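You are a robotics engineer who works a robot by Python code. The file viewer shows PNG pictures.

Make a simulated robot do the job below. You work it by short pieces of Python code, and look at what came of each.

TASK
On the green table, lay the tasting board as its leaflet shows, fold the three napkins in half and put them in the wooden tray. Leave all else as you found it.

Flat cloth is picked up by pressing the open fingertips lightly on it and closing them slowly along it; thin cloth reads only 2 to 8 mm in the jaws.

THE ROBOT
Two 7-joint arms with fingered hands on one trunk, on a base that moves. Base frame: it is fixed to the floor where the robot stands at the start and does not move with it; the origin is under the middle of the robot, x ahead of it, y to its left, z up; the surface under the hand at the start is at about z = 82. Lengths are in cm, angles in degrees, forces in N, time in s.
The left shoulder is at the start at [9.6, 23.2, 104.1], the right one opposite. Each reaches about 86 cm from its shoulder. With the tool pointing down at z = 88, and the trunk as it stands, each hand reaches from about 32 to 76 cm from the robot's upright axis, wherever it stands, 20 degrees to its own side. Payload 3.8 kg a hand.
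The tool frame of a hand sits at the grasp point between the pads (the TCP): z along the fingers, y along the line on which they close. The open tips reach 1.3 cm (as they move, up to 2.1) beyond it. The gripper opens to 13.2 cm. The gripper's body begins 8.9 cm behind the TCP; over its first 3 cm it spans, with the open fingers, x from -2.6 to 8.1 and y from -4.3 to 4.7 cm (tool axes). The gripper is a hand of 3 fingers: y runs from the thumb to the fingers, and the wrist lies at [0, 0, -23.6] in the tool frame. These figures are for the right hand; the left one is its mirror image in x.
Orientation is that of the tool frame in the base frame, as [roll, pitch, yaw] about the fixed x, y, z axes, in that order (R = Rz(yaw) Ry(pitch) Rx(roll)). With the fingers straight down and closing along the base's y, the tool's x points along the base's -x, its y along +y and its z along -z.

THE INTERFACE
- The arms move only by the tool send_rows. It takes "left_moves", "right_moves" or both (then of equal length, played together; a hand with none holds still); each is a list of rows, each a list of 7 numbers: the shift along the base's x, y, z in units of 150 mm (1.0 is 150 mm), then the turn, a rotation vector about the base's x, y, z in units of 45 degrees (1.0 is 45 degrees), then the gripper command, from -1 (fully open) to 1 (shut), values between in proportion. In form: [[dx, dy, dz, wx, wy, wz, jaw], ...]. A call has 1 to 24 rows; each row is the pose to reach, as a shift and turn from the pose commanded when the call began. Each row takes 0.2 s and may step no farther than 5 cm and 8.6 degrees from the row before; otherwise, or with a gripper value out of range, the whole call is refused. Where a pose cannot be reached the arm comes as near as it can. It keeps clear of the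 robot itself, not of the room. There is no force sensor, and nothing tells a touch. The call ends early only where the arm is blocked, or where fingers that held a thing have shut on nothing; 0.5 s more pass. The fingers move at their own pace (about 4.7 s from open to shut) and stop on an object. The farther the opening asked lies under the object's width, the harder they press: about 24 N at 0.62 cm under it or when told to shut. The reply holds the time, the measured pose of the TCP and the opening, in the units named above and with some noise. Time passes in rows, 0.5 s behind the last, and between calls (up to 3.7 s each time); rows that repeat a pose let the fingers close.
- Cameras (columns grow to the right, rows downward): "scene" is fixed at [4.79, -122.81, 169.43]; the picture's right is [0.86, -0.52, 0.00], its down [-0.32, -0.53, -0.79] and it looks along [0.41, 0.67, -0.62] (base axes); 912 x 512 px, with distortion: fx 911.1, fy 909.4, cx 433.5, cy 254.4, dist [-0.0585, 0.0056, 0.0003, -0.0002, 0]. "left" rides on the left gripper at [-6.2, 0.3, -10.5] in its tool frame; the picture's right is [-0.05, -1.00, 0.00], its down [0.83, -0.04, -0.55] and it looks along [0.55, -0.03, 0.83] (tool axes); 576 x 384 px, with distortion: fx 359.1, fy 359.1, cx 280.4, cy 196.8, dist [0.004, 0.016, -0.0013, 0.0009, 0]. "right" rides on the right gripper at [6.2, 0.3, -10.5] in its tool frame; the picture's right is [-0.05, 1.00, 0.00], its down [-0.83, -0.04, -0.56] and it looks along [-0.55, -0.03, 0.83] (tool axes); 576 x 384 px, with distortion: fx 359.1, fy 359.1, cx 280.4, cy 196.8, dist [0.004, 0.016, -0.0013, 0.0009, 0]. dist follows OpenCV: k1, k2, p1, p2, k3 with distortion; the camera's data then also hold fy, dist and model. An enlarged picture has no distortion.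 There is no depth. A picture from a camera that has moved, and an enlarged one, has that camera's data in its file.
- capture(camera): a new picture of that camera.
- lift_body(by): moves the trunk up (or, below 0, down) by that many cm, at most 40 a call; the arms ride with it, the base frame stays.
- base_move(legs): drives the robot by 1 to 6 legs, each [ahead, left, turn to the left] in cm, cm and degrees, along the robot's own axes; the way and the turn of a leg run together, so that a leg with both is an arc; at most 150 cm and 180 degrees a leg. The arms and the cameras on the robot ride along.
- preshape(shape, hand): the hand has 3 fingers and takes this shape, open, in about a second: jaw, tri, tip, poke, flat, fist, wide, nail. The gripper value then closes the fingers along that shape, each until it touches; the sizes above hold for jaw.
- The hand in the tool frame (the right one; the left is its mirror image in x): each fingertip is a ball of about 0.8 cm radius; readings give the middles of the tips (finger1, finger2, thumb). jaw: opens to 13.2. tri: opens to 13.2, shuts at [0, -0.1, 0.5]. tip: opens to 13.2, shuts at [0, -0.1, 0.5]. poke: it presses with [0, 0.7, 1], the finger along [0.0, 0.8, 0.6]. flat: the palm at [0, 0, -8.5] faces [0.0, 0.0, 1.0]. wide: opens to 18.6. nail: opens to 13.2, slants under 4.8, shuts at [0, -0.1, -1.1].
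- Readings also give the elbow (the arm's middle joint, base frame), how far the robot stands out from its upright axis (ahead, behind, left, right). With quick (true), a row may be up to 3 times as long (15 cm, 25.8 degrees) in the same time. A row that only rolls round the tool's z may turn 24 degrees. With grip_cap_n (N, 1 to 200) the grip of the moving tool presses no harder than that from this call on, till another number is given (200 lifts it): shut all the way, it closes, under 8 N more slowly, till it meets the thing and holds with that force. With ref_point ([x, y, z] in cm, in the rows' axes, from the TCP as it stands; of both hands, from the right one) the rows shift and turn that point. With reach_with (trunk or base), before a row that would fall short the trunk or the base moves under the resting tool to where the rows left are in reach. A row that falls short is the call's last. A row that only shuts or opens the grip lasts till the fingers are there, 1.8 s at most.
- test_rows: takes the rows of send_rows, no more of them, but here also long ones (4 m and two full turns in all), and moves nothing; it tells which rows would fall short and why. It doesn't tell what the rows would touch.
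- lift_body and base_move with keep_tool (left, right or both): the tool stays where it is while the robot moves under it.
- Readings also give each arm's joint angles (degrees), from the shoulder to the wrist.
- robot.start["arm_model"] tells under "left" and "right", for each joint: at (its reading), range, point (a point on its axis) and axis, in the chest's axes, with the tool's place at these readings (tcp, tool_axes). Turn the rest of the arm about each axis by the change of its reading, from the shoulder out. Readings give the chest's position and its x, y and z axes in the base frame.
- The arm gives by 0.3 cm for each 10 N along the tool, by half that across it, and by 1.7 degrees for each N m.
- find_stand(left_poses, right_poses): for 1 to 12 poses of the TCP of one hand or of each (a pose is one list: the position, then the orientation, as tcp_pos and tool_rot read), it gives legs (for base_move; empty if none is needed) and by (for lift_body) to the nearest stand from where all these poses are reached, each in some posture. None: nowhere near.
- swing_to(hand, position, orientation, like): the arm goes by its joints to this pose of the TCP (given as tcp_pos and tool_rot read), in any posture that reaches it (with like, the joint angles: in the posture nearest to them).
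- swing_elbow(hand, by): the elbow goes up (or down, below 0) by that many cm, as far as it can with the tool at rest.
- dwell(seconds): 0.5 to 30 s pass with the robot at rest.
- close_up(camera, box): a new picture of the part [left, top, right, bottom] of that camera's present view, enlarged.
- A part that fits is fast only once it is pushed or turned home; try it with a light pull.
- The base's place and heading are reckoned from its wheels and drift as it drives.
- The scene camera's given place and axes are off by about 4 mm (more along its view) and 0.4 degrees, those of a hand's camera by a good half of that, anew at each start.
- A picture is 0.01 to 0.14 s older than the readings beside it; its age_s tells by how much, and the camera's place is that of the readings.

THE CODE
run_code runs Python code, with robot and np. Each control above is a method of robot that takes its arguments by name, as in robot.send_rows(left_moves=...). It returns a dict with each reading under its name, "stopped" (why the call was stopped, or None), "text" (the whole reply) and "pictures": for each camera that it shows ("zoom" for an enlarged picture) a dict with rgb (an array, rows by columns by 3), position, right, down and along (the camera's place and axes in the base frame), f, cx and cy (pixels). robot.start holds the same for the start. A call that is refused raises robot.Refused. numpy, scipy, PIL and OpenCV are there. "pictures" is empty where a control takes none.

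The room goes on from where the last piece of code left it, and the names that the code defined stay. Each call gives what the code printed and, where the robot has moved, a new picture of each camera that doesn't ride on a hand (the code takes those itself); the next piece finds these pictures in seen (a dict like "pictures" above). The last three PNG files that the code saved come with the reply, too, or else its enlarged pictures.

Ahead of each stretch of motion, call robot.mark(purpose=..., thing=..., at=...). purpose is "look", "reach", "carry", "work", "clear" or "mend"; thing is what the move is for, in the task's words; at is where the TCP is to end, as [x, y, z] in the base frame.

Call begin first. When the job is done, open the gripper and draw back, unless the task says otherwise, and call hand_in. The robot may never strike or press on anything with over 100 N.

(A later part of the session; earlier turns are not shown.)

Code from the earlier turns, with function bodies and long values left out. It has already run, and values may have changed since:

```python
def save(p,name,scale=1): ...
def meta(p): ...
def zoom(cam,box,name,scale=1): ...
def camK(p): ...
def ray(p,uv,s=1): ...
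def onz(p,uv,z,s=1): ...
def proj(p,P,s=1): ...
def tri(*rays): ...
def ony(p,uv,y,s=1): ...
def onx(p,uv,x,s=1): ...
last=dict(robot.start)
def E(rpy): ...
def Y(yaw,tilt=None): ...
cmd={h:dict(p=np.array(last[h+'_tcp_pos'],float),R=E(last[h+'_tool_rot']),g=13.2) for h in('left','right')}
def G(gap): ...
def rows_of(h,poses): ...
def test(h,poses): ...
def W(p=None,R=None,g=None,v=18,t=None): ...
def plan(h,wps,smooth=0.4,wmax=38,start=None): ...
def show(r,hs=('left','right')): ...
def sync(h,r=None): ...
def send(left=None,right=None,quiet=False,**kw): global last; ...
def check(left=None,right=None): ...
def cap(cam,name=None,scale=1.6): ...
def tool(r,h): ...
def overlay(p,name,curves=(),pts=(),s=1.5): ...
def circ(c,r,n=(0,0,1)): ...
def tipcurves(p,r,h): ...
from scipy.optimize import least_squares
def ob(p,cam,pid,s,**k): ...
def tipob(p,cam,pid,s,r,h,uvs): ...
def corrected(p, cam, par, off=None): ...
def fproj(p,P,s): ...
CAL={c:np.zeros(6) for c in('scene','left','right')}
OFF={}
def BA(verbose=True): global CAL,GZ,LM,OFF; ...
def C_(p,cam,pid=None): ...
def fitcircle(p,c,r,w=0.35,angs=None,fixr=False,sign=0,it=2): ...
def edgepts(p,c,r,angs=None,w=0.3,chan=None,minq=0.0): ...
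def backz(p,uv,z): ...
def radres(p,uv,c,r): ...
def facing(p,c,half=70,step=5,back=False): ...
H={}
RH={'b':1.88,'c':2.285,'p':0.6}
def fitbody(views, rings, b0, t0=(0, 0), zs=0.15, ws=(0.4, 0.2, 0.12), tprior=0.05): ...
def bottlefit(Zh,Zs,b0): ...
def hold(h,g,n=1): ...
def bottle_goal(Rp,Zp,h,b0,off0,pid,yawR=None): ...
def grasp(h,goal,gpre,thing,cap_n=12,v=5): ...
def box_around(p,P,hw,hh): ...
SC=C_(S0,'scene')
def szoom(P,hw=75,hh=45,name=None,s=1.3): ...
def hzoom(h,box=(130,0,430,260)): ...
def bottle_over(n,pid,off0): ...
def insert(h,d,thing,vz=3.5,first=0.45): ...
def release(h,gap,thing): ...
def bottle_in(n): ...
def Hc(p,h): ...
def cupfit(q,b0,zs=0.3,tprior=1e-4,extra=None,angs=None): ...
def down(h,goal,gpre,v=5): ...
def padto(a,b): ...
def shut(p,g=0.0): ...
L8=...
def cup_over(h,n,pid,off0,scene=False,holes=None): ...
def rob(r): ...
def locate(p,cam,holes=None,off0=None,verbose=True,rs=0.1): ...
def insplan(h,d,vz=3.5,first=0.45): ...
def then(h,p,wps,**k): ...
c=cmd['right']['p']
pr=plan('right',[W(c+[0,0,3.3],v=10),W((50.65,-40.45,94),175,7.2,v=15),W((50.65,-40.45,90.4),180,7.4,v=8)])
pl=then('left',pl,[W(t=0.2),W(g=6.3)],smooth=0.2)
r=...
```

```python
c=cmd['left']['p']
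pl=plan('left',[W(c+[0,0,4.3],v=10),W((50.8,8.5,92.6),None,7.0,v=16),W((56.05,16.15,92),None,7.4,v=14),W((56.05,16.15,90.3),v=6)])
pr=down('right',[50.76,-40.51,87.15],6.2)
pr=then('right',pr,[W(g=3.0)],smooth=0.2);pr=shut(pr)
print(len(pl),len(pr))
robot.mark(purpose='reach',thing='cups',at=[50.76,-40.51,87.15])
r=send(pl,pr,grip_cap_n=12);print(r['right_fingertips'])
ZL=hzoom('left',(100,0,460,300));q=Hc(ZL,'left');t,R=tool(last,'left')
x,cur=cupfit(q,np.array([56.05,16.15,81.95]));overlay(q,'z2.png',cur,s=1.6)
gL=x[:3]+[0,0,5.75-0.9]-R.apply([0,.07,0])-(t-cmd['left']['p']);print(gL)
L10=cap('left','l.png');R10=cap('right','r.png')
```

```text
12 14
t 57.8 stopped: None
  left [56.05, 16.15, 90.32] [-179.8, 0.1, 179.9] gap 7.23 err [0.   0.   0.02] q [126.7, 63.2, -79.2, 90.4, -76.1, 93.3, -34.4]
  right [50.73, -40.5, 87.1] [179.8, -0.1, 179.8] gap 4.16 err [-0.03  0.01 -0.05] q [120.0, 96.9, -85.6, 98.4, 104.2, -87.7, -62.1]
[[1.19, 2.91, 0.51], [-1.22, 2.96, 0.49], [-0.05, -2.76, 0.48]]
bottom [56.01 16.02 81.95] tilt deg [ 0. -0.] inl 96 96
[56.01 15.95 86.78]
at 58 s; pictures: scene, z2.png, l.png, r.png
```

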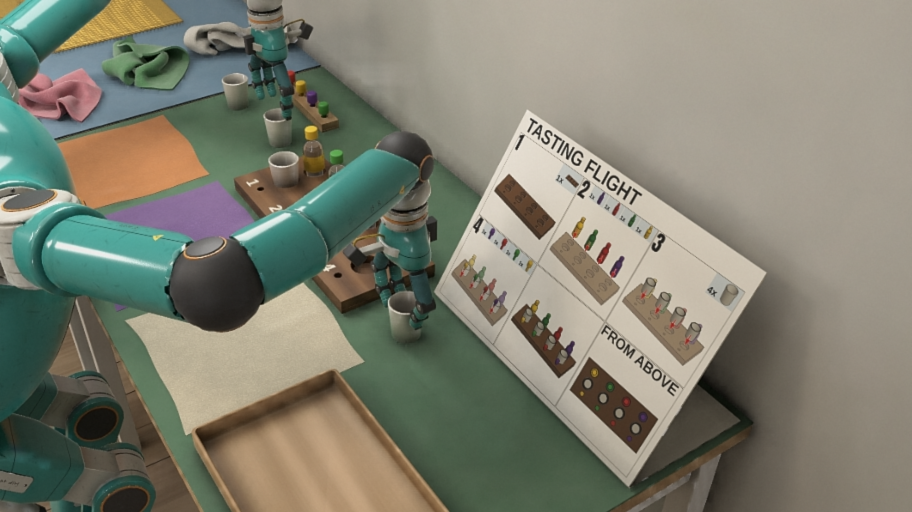

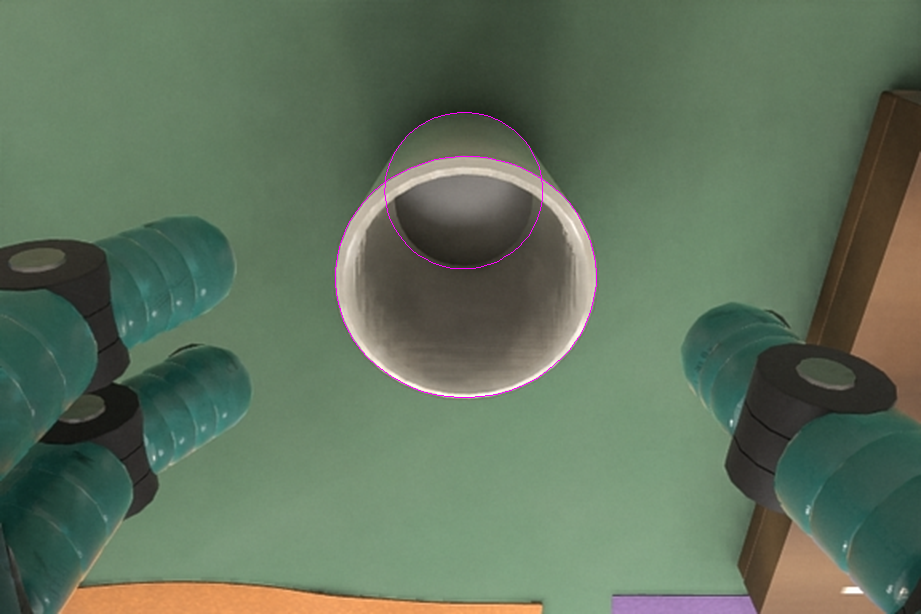

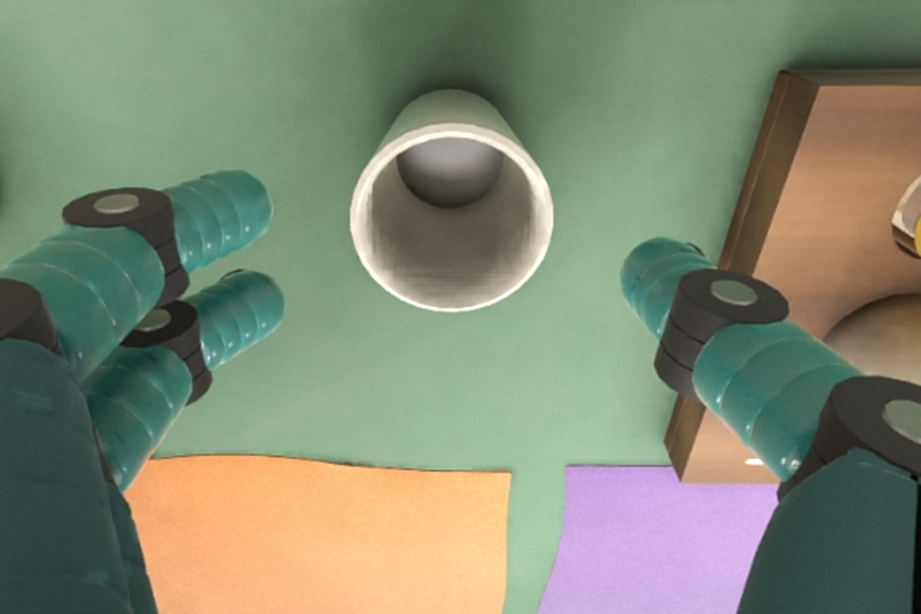

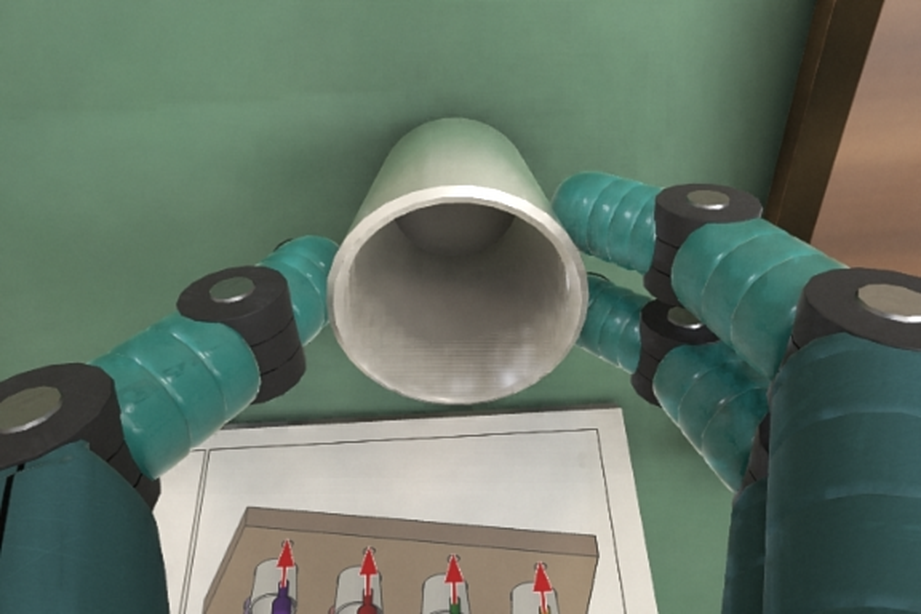

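```python
c=cmd['right']['p']
pr=plan('right',[W(c+[0,0,3.9],v=8),W((51.0,-31,91.3),v=12),W((51.65,-26.14,91.2),v=10),W((51.68,-26.14,90.4),v=4)])
pl=down('left',gL,6.2);pl=then('left',pl,[W(g=3.0)],smooth=0.2);pl=shut(pl)
print(len(pl),len(pr))
robot.mark(purpose='carry',thing='cup',at=[51.68,-26.14,87.8])
r=send(pl,pr,grip_cap_n=12);print(r['left_fingertips'])
dR=cup_over('right','cup4','R11',np.array([0,-.35,-.2,-.1,0,0.05]),scene=True,holes=['cup3','cup4','peg4','peg3'])
R11=cap('right','r.png')
```

```text
14 12
t 61.0 stopped: None
  left [56.02, 15.94, 86.76] [-179.7, 0.1, 179.9] gap 4.16 err [ 0.01 -0.01 -0.02] q [123.4, 62.9, -80.0, 92.2, -78.5, 89.8, -33.4]
  right [51.7, -26.14, 90.37] [179.8, -0.2, 179.8] gap 4.16 err [ 0.02 -0.   -0.03] q [128.7, 81.7, -84.9, 102.8, 107.1, -90.9, -40.9]
[[-1.22, 2.87, 0.49], [1.26, 2.9, 0.5], [-0.02, -2.91, 0.41]]
off [-0.04 -0.21 -0.35 -0.11  0.    0.05] holes ['cup3', 'cup4', 'peg4'] inliers 97 of 150
bottom [ 51.49 -26.29  85.22] tilt deg [1.41 0.33] inl 144 166
shift [ 0.08 -0.16 -2.52]
at 61 s; pictures: scene, z3.png, z2.png, r.png
```

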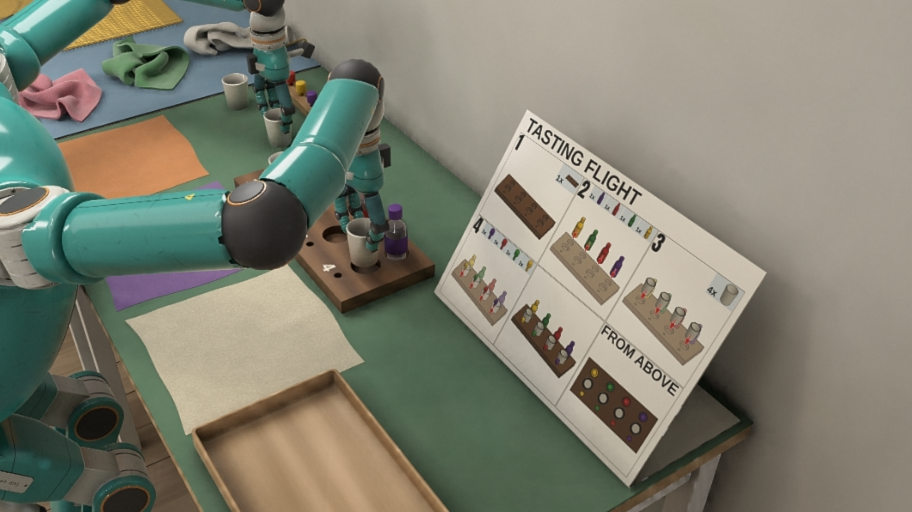

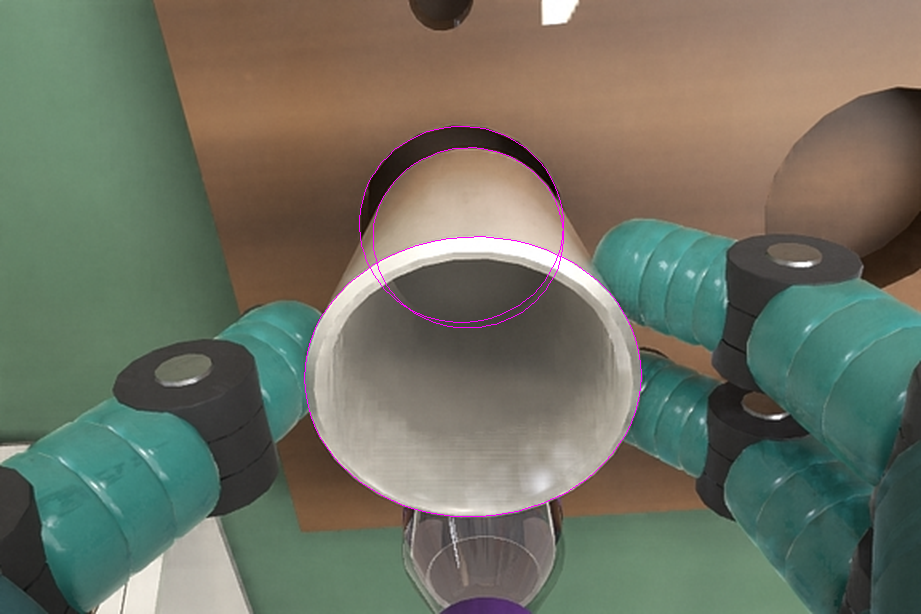

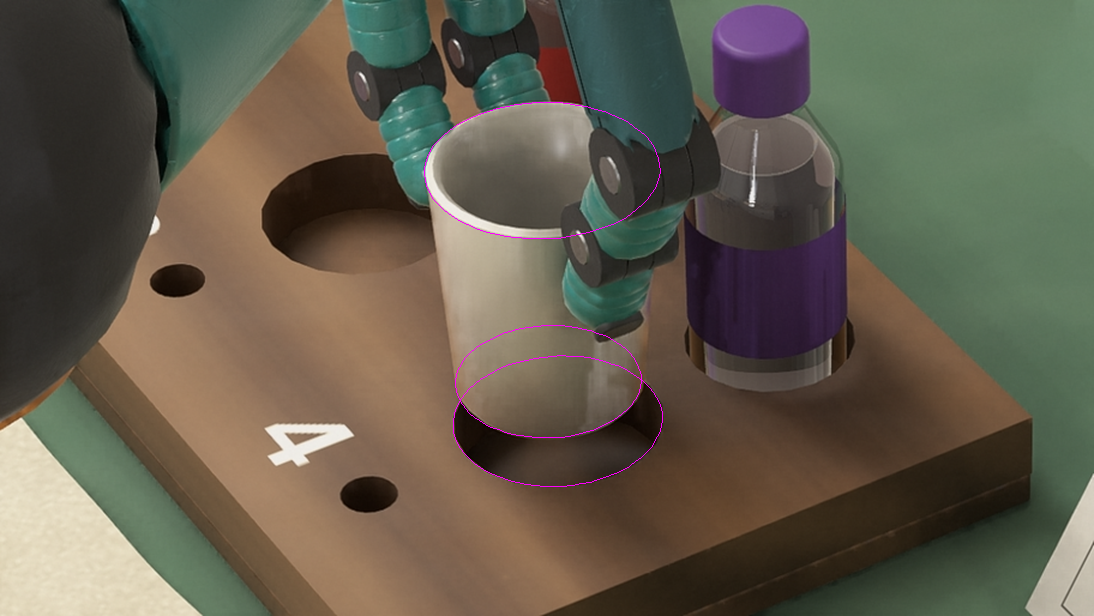

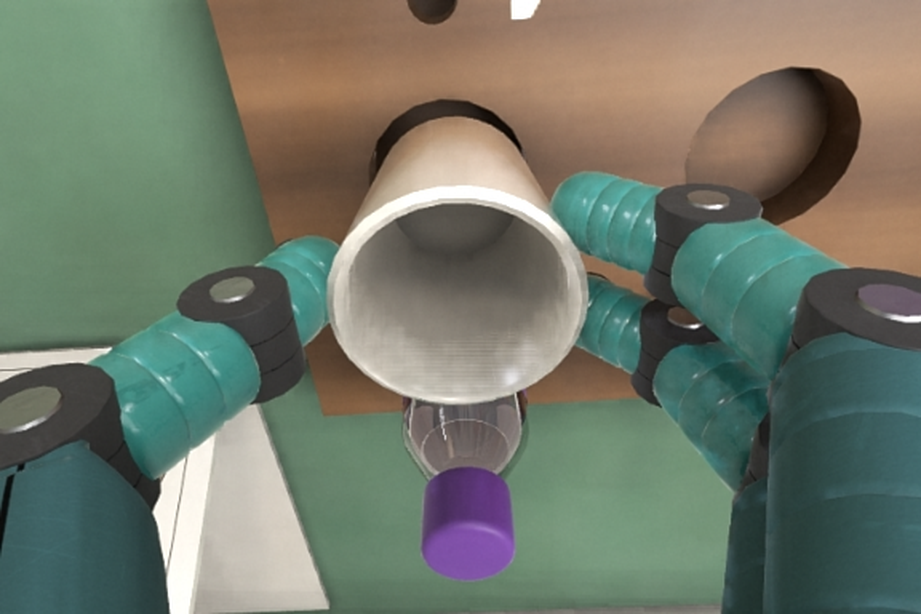

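```python
pr=insplan('right',np.array([.08,-.16,-2.5]))
pr=then('right',pr,[W(t=0.2),W(g=6.3)],smooth=0.2)
c=cmd['left']['p']
pl=plan('left',[W(c+[0,0,3],v=8),W((51.5,11,94.4),v=13),W((50.2,6,94.8),v=13),W((50.4,-7.0,94.8),v=14),W((50.7,-8.65,93),v=8),W((50.7,-8.65,90.0),v=5)])
print(len(pl),len(pr))
if check(pl,pr):
    robot.mark(purpose='carry',thing='cups',at=pr[-1][0].round(2).tolist())
    r=send(pl,pr)
    dL=cup_over('left','cup2','L12',np.array([.25,.28,.12,0,0,0]),holes=['cup2','cup3','peg3'])
    z=szoom(H['cup4']+[0,0,3],name='z2.png')
```

```text
19 20
t 65.4 stopped: None
  left [50.73, -8.66, 90.0] [-180.0, 0.1, 179.9] gap 4.12 err [ 0.03 -0.01  0.  ] q [134.9, 28.1, -80.2, 74.9, -74.8, 91.3, -14.0]
  right [51.76, -26.27, 87.87] [179.8, -0.2, 179.8] gap 6.2 err [-0.    0.03 -0.03] q [125.8, 81.7, -85.6, 103.9, 105.1, -87.8, -40.6]
off [ 0.27  0.2   0.11 -0.01 -0.03 -0.03] holes ['cup2', 'cup3', 'peg3'] inliers 111 of 186
bottom [51.02 -8.3  85.33] tilt deg [-0.32 -0.1 ] inl 96 96
shift [-0.04 -0.06 -2.63]
at 65 s; pictures: scene, z1.png, z2.png
```

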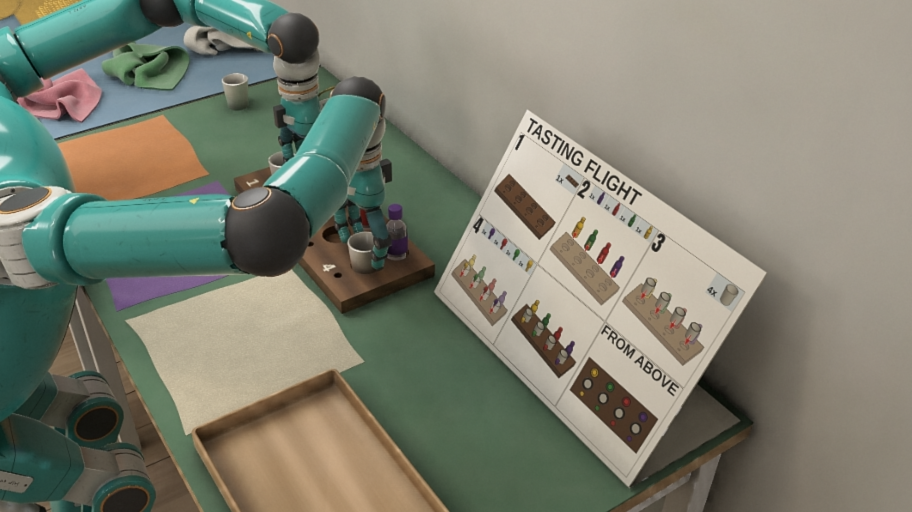

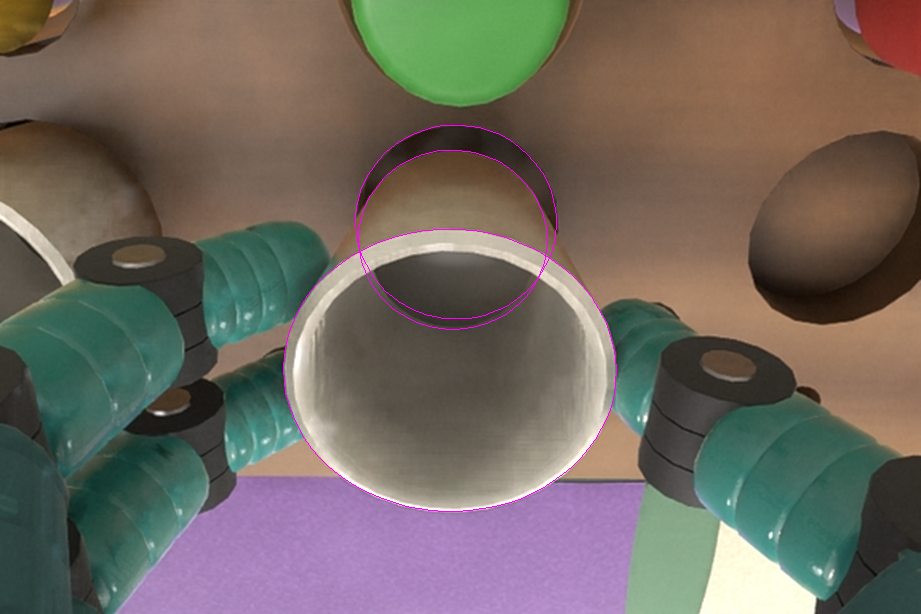

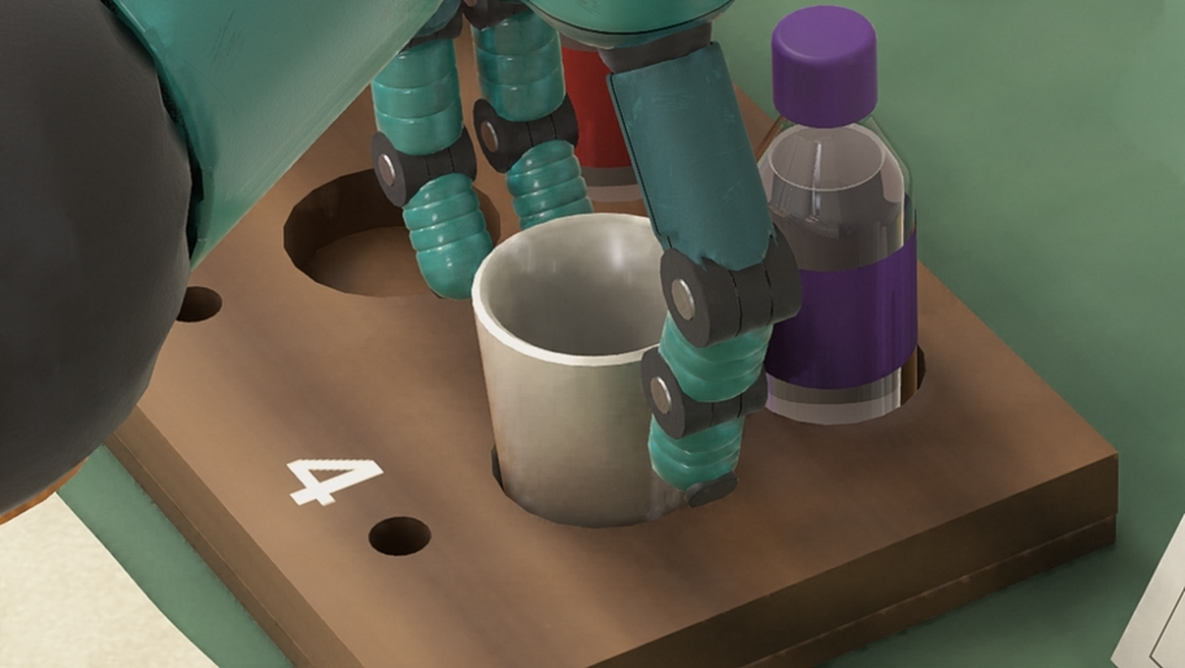

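```python
pl=insplan('left',np.array([-.04,-.06,-2.6]))
pl=then('left',pl,[W(t=0.2),W(g=5.9)],smooth=0.2)
c=cmd['right']['p']
pr=plan('right',[W(c+[0,0,4.2],v=10),W((45,-29.5,94.5),165,v=16),W((27,-40,96),90,5.0,v=18)])
print(len(pl),len(pr))
if check(pl,pr):
    robot.mark(purpose='carry',thing='cup',at=pl[-1][0].round(2).tolist())
    r=send(pl,pr)
    z=szoom(H['cup2']+[0,0,3],name='z2.png')
    RT=cap('right','r.png')
    z=szoom([64,25,85],name='z1.png')
```

```text
19 17
t 69.7 stopped: None
  left [50.64, -8.72, 87.46] [-179.9, 0.1, 179.9] gap 5.87 err [-0.02 -0.01  0.06] q [132.8, 27.9, -81.2, 76.5, -76.5, 89.2, -13.0]
  right [27.04, -39.99, 95.93] [179.9, 0.0, 90.2] gap 5.02 err [ 0.04  0.01 -0.07] q [134.0, 133.9, -73.8, 136.1, 120.5, -106.3, 35.4]
at 70 s; pictures: scene, z2.png, r.png, z1.png
```

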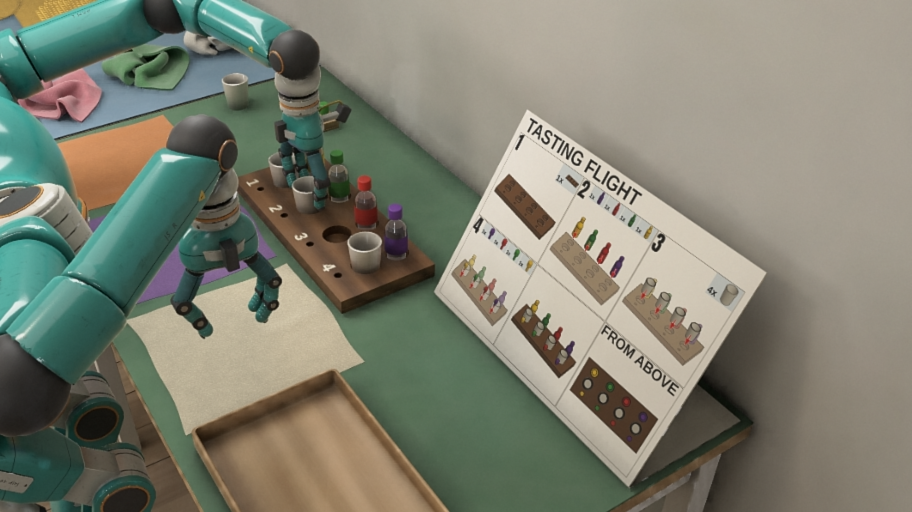

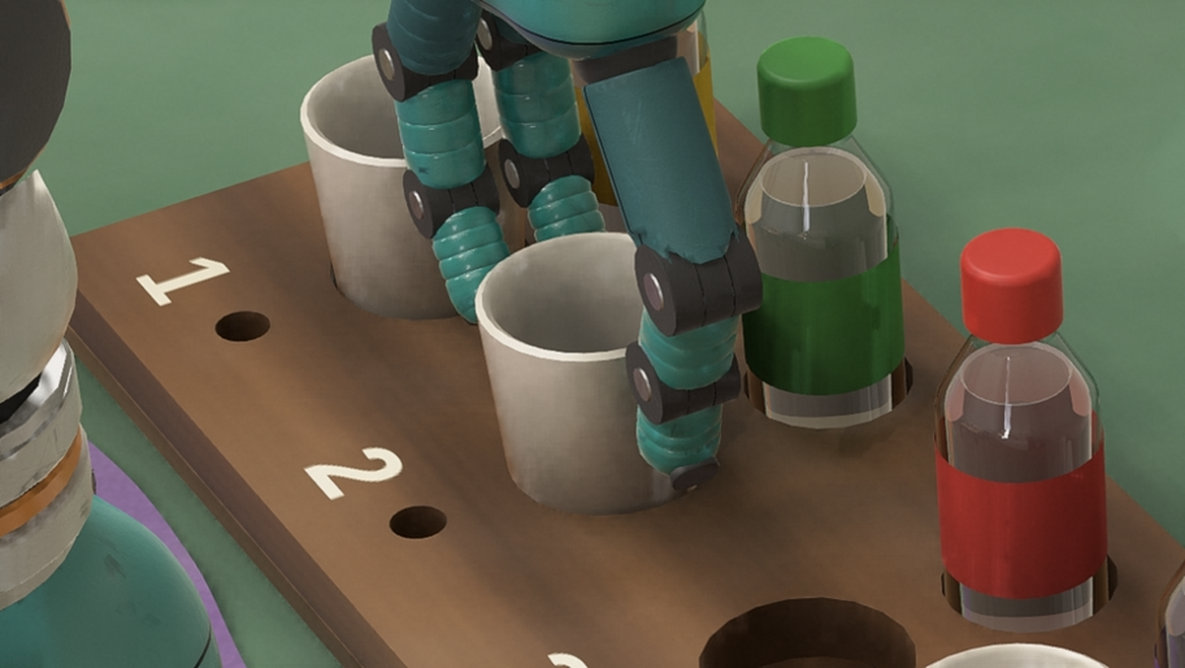

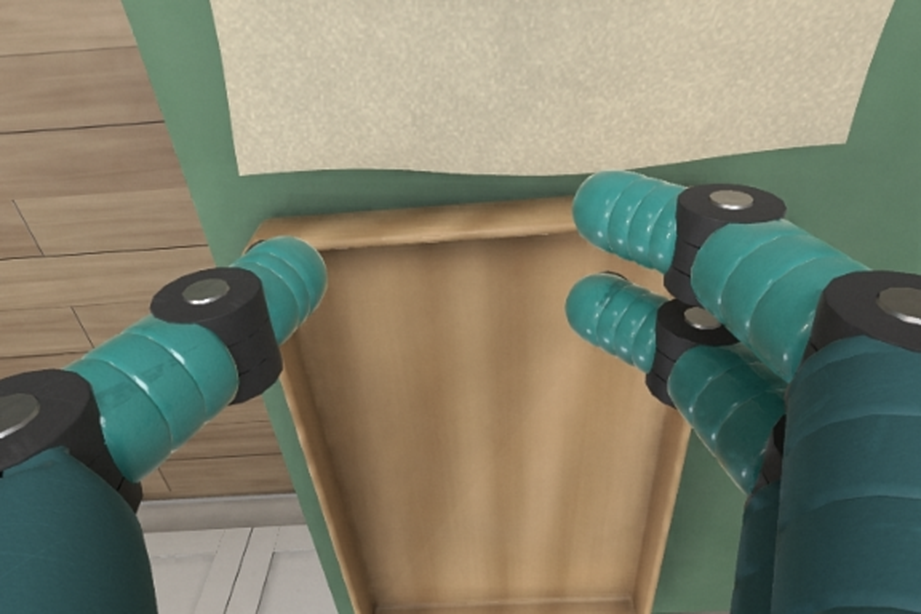

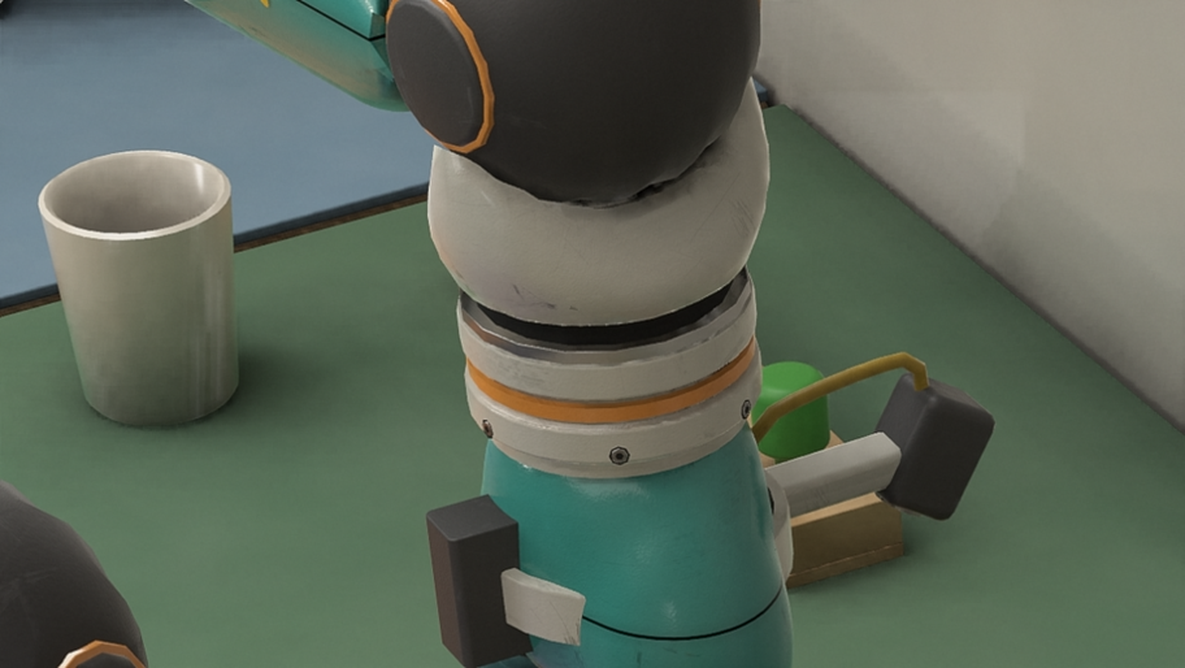

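```python
c=cmd['left']['p']
pl=plan('left',[W(c+[0,0,4.8],v=10),W((50.4,7,93.2),None,7.0,v=20),W((54.6,33.25,92),None,7.4,v=20),W((54.6,33.25,90.3),v=6)])
robot.mark(purpose='reach',thing='cup',at=[54.6,33.25,86.85])
r=send(pl)
ZL=hzoom('left',(100,0,460,300));q=Hc(ZL,'left');t,R=tool(last,'left')
x,cur=cupfit(q,np.array([54.6,33.3,81.95]));overlay(q,'z2.png',cur,s=1.6)
gL=x[:3]+[0,0,5.75-0.9]-R.apply([0,.07,0])-(t-cmd['left']['p']);print(gL)
ZP=szoom([65,24,84.5],60,40,name='z1.png',s=1.5)
```

```text
t 73.4 stopped: None
  left [54.55, 33.26, 90.34] [-179.7, 0.1, 179.8] gap 7.19 err [-0.05  0.01  0.04] q [121.4, 85.0, -78.6, 92.9, -76.2, 94.1, -54.3]
bottom [54.53 33.16 81.98] tilt deg [ 0. -0.] inl 96 96
[54.58 33.08 86.79]
at 73 s; pictures: scene, z2.png, z1.png
```

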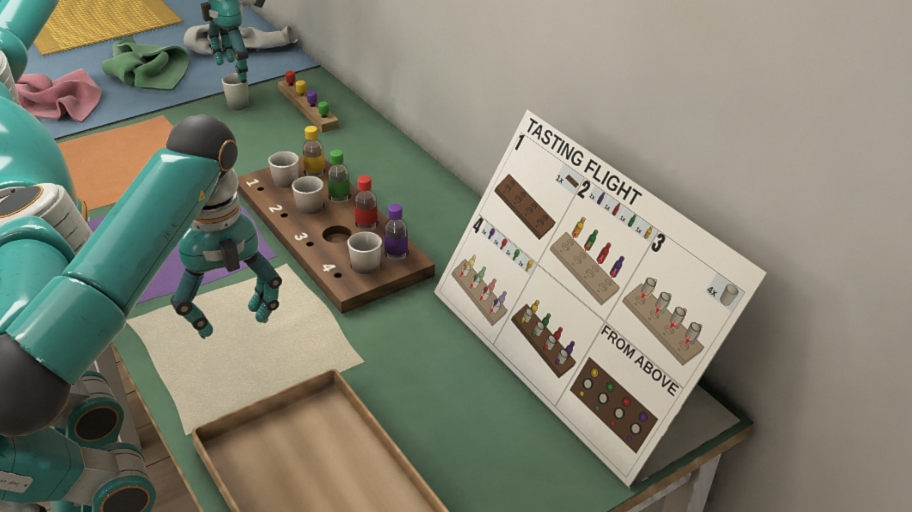

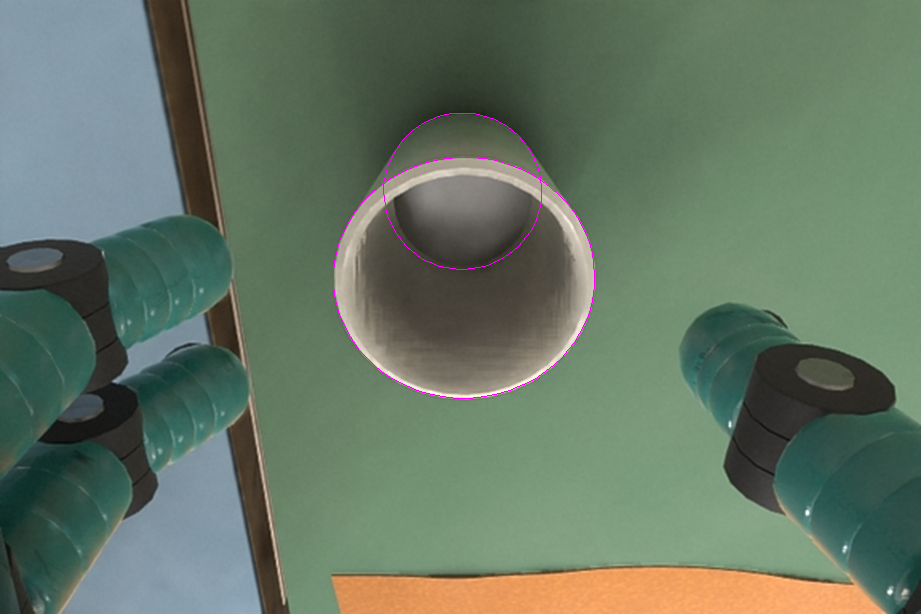

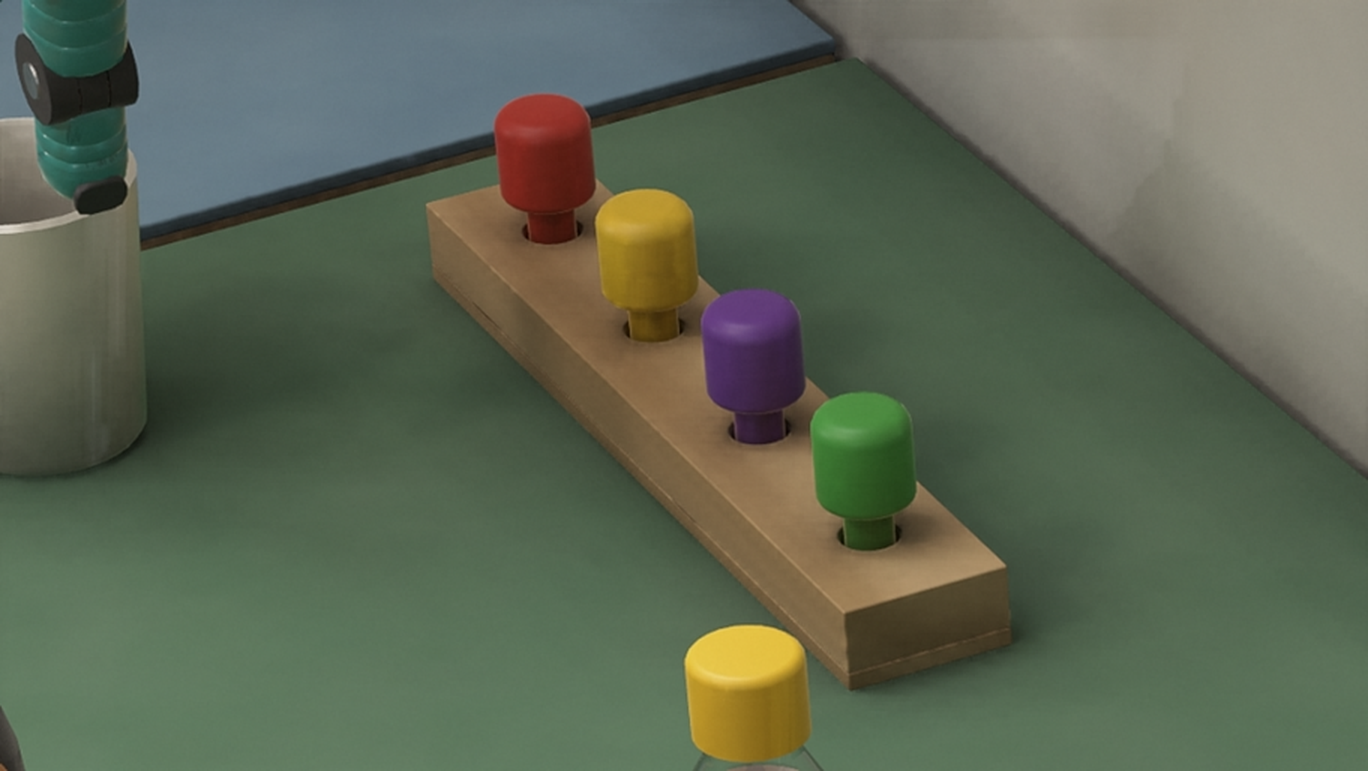

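```python
r=grasp('left',gL+[-.02,0,0.03],6.2,'cup')
if not r['stopped'] and 3.8<r['left_finger_gap']<5:
    c=cmd['left']['p']
    pl=plan('left',[W(c+[0,0,2.5],v=8),W((50.5,12,94.6),v=19),W((50.0,5,94.9),v=19),W((50.6,-16.0,94.9),v=19),W((51.0,-17.7,93),v=8),W((51.0,-17.7,90.0),v=5)])
    if check(pl):
        robot.mark(purpose='carry',thing='cup',at=[51,-17.7,87.45])
        r=send(pl)
        dL=cup_over('left','cup3','L13',np.array([.27,.2,.11,0,0,0]),scene=True,holes=['cup3','peg3','peg4'])
```

```text
t 76.3 stopped: None
  left [54.57, 33.09, 86.79] [-179.8, 0.1, 179.9] gap 4.16 err [ 0.01  0.01 -0.03] q [117.5, 84.9, -79.3, 94.9, -77.9, 89.7, -53.4]
[[-1.18, 2.8, 0.59], [1.21, 2.87, 0.5], [0.11, -2.9, 0.33]]
t 81.0 stopped: None
  left [51.0, -17.73, 89.96] [180.0, 0.0, 179.9] gap 4.09 err [ 0.   -0.03 -0.04] q [138.5, 9.1, -80.7, 48.6, -74.4, 93.1, -20.7]
off [ 0.22  0.19 -0.26  0.01 -0.01 -0.  ] holes ['cup3', 'peg3', 'peg4'] inliers 57 of 186
bottom [ 51.24 -17.57  85.19] tilt deg [-1.03  1.35] inl 108 166
shift [ 0.05  0.14 -2.49]
at 81 s; pictures: scene, z1.png, z2.png
```

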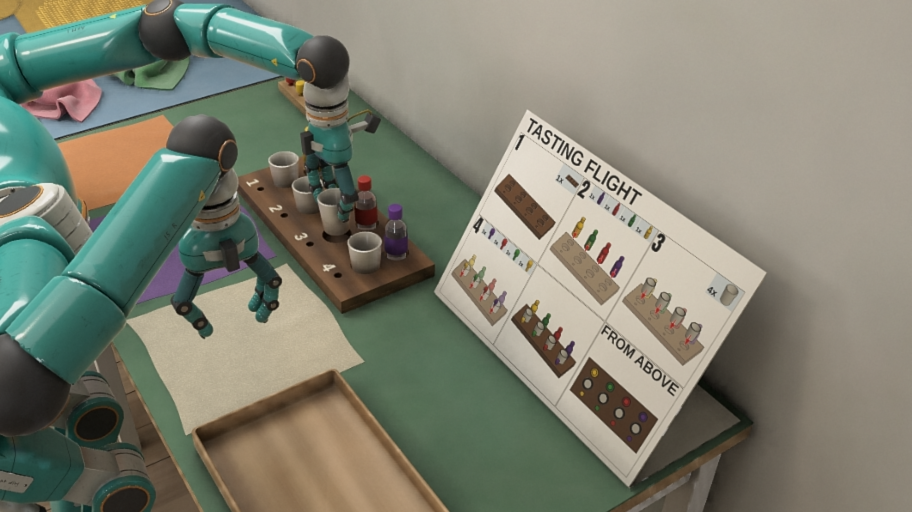

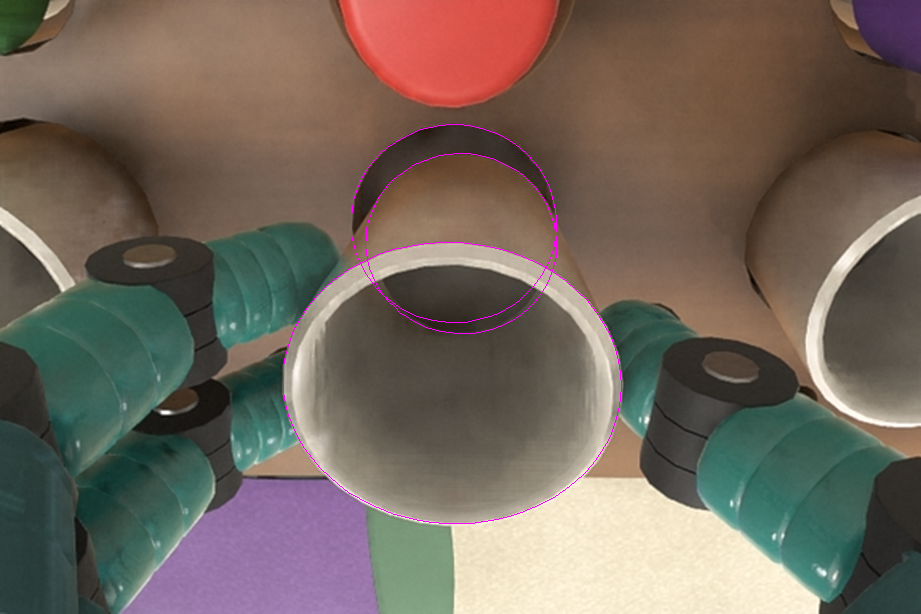

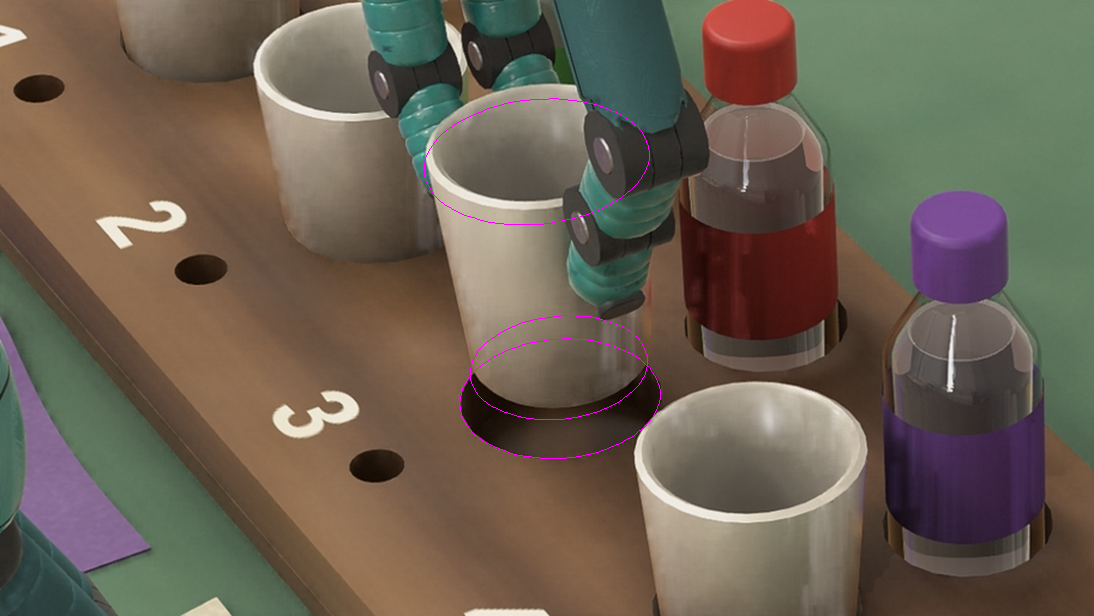

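```python
import inspect
def locate(p,cam,holes=None,off0=None,verbose=True,rs=0.1,zs=0.04):
    off=np.zeros(6) if off0 is None else off0.copy();o0=off.copy()
    for w in(0.5,0.3,0.15):
        q=corrected(p,cam,CAL[cam],off);E_={}
        for n in(holes or H):
            an=None
            if isinstance(n,tuple): n,an=n
            e=edgepts(q,H[n],RH[n[0]],an,w=min(w,.35) if n[0]=='p' else w)
            if len(e)>8: E_[n]=e
        def f(o):
            q=corrected(p,cam,CAL[cam],o)
            return np.concatenate([0.35*rob(radres(q,e,H[n],RH[n[0]])/0.03) for n,e in E_.items()]+[(o[:3]-o0[:3])/[.4,.4,zs],(o[3:]-o0[3:])/rs])
        s=least_squares(f,off);off=s.x
    if verbose: print('off',off,'holes',list(E_),'inliers',int((np.abs(s.fun)<.29).sum()),'of',len(s.fun))
    return off
dL=cup_over('left','cup3','L13',np.array([.27,.2,.11,0,0,0]),scene=True,holes=[('cup3',np.arange(-85,86,3))])
```

```text
off [ 0.29  0.17  0.11 -0.   -0.    0.  ] holes ['cup3'] inliers 57 of 63
bottom [ 51.31 -17.58  85.55] tilt deg [-1.06  1.31] inl 117 166
shift [-0.01  0.15 -2.85]
at 81 s; pictures: z1.png, z2.png
```

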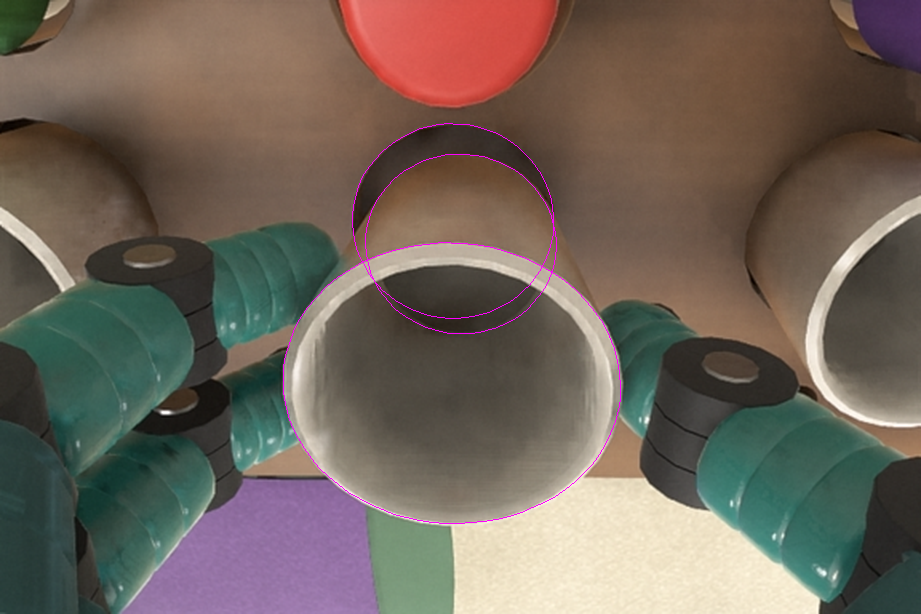

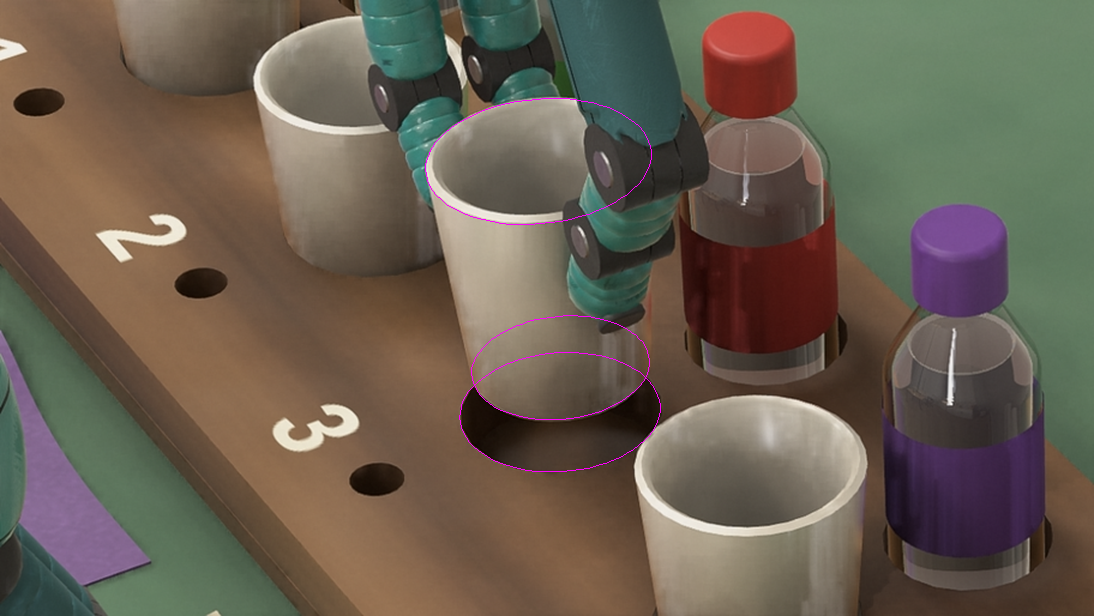

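```python
pl=insplan('left',np.array([0,.15,-2.78]))
pl=then('left',pl,[W(t=0.2),W(g=5.8)],smooth=0.2)
robot.mark(purpose='carry',thing='cup',at=pl[-1][0].round(2).tolist())
r=send(pl)
z=szoom(H['cup3']+[0,0,3],name='z2.png')
c0=onz(ZP,(850,689),82,1.5);print(c0,onz(ZP,(1011,642),82,1.5),onz(ZP,(434,278),82,1.5))
def zat(p,uv,xy,s):
    c,v=ray(p,uv,s);t=((np.array(xy)-c[:2])@v[:2])/(v[:2]@v[:2]);return c+t*v
zt=zat(ZP,(846,611),c0[:2],1.5);print('holder top',zt,'base plate',zat(ZP,(850,675),c0[:2],1.5))
PEG={}
for n,uv,top in[('red',(552,230),(543,115)),('yellow',(654,328),(645,210)),('purple',(759,429),(752,311)),('green',(870,535),(862,414))]:
    P=onz(ZP,uv,zt[2],1.5);PEG[n]=P;print(n,P,'top',zat(ZP,top,P[:2],1.5))
P=PEG['green']
cur=[circ(P,.65),circ(P,.5),circ(P+[0,0,1.1],1.05),circ(P+[0,0,2.9],1.05),circ(P+[0,0,3.2],.7)]
overlay(ZP,'z1.png',cur,s=1.5)
```

```text
t 85.8 stopped: None
  left [51.03, -17.56, 87.21] [-179.9, 0.0, 179.9] gap 5.71 err [ 0.03 -0.01 -0.01] q [136.0, 9.6, -81.8, 51.3, -75.8, 90.5, -19.4]
[64.41 15.58 82.  ] [67.97 15.6  82.  ] [64.25 35.61 82.  ]
holder top [64.46 15.56 83.76] base plate [64.44 15.57 82.32]
red [66.06 33.14 83.76] top [66.11 33.12 86.41]
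yellow [66.09 28.1  83.76] top [66.13 28.09 86.45]
purple [66.13 23.1  83.76] top [66.18 23.07 86.42]
green [66.17 18.04 83.76] top [66.2  18.02 86.46]
at 86 s; pictures: scene, z2.png, z1.png
```

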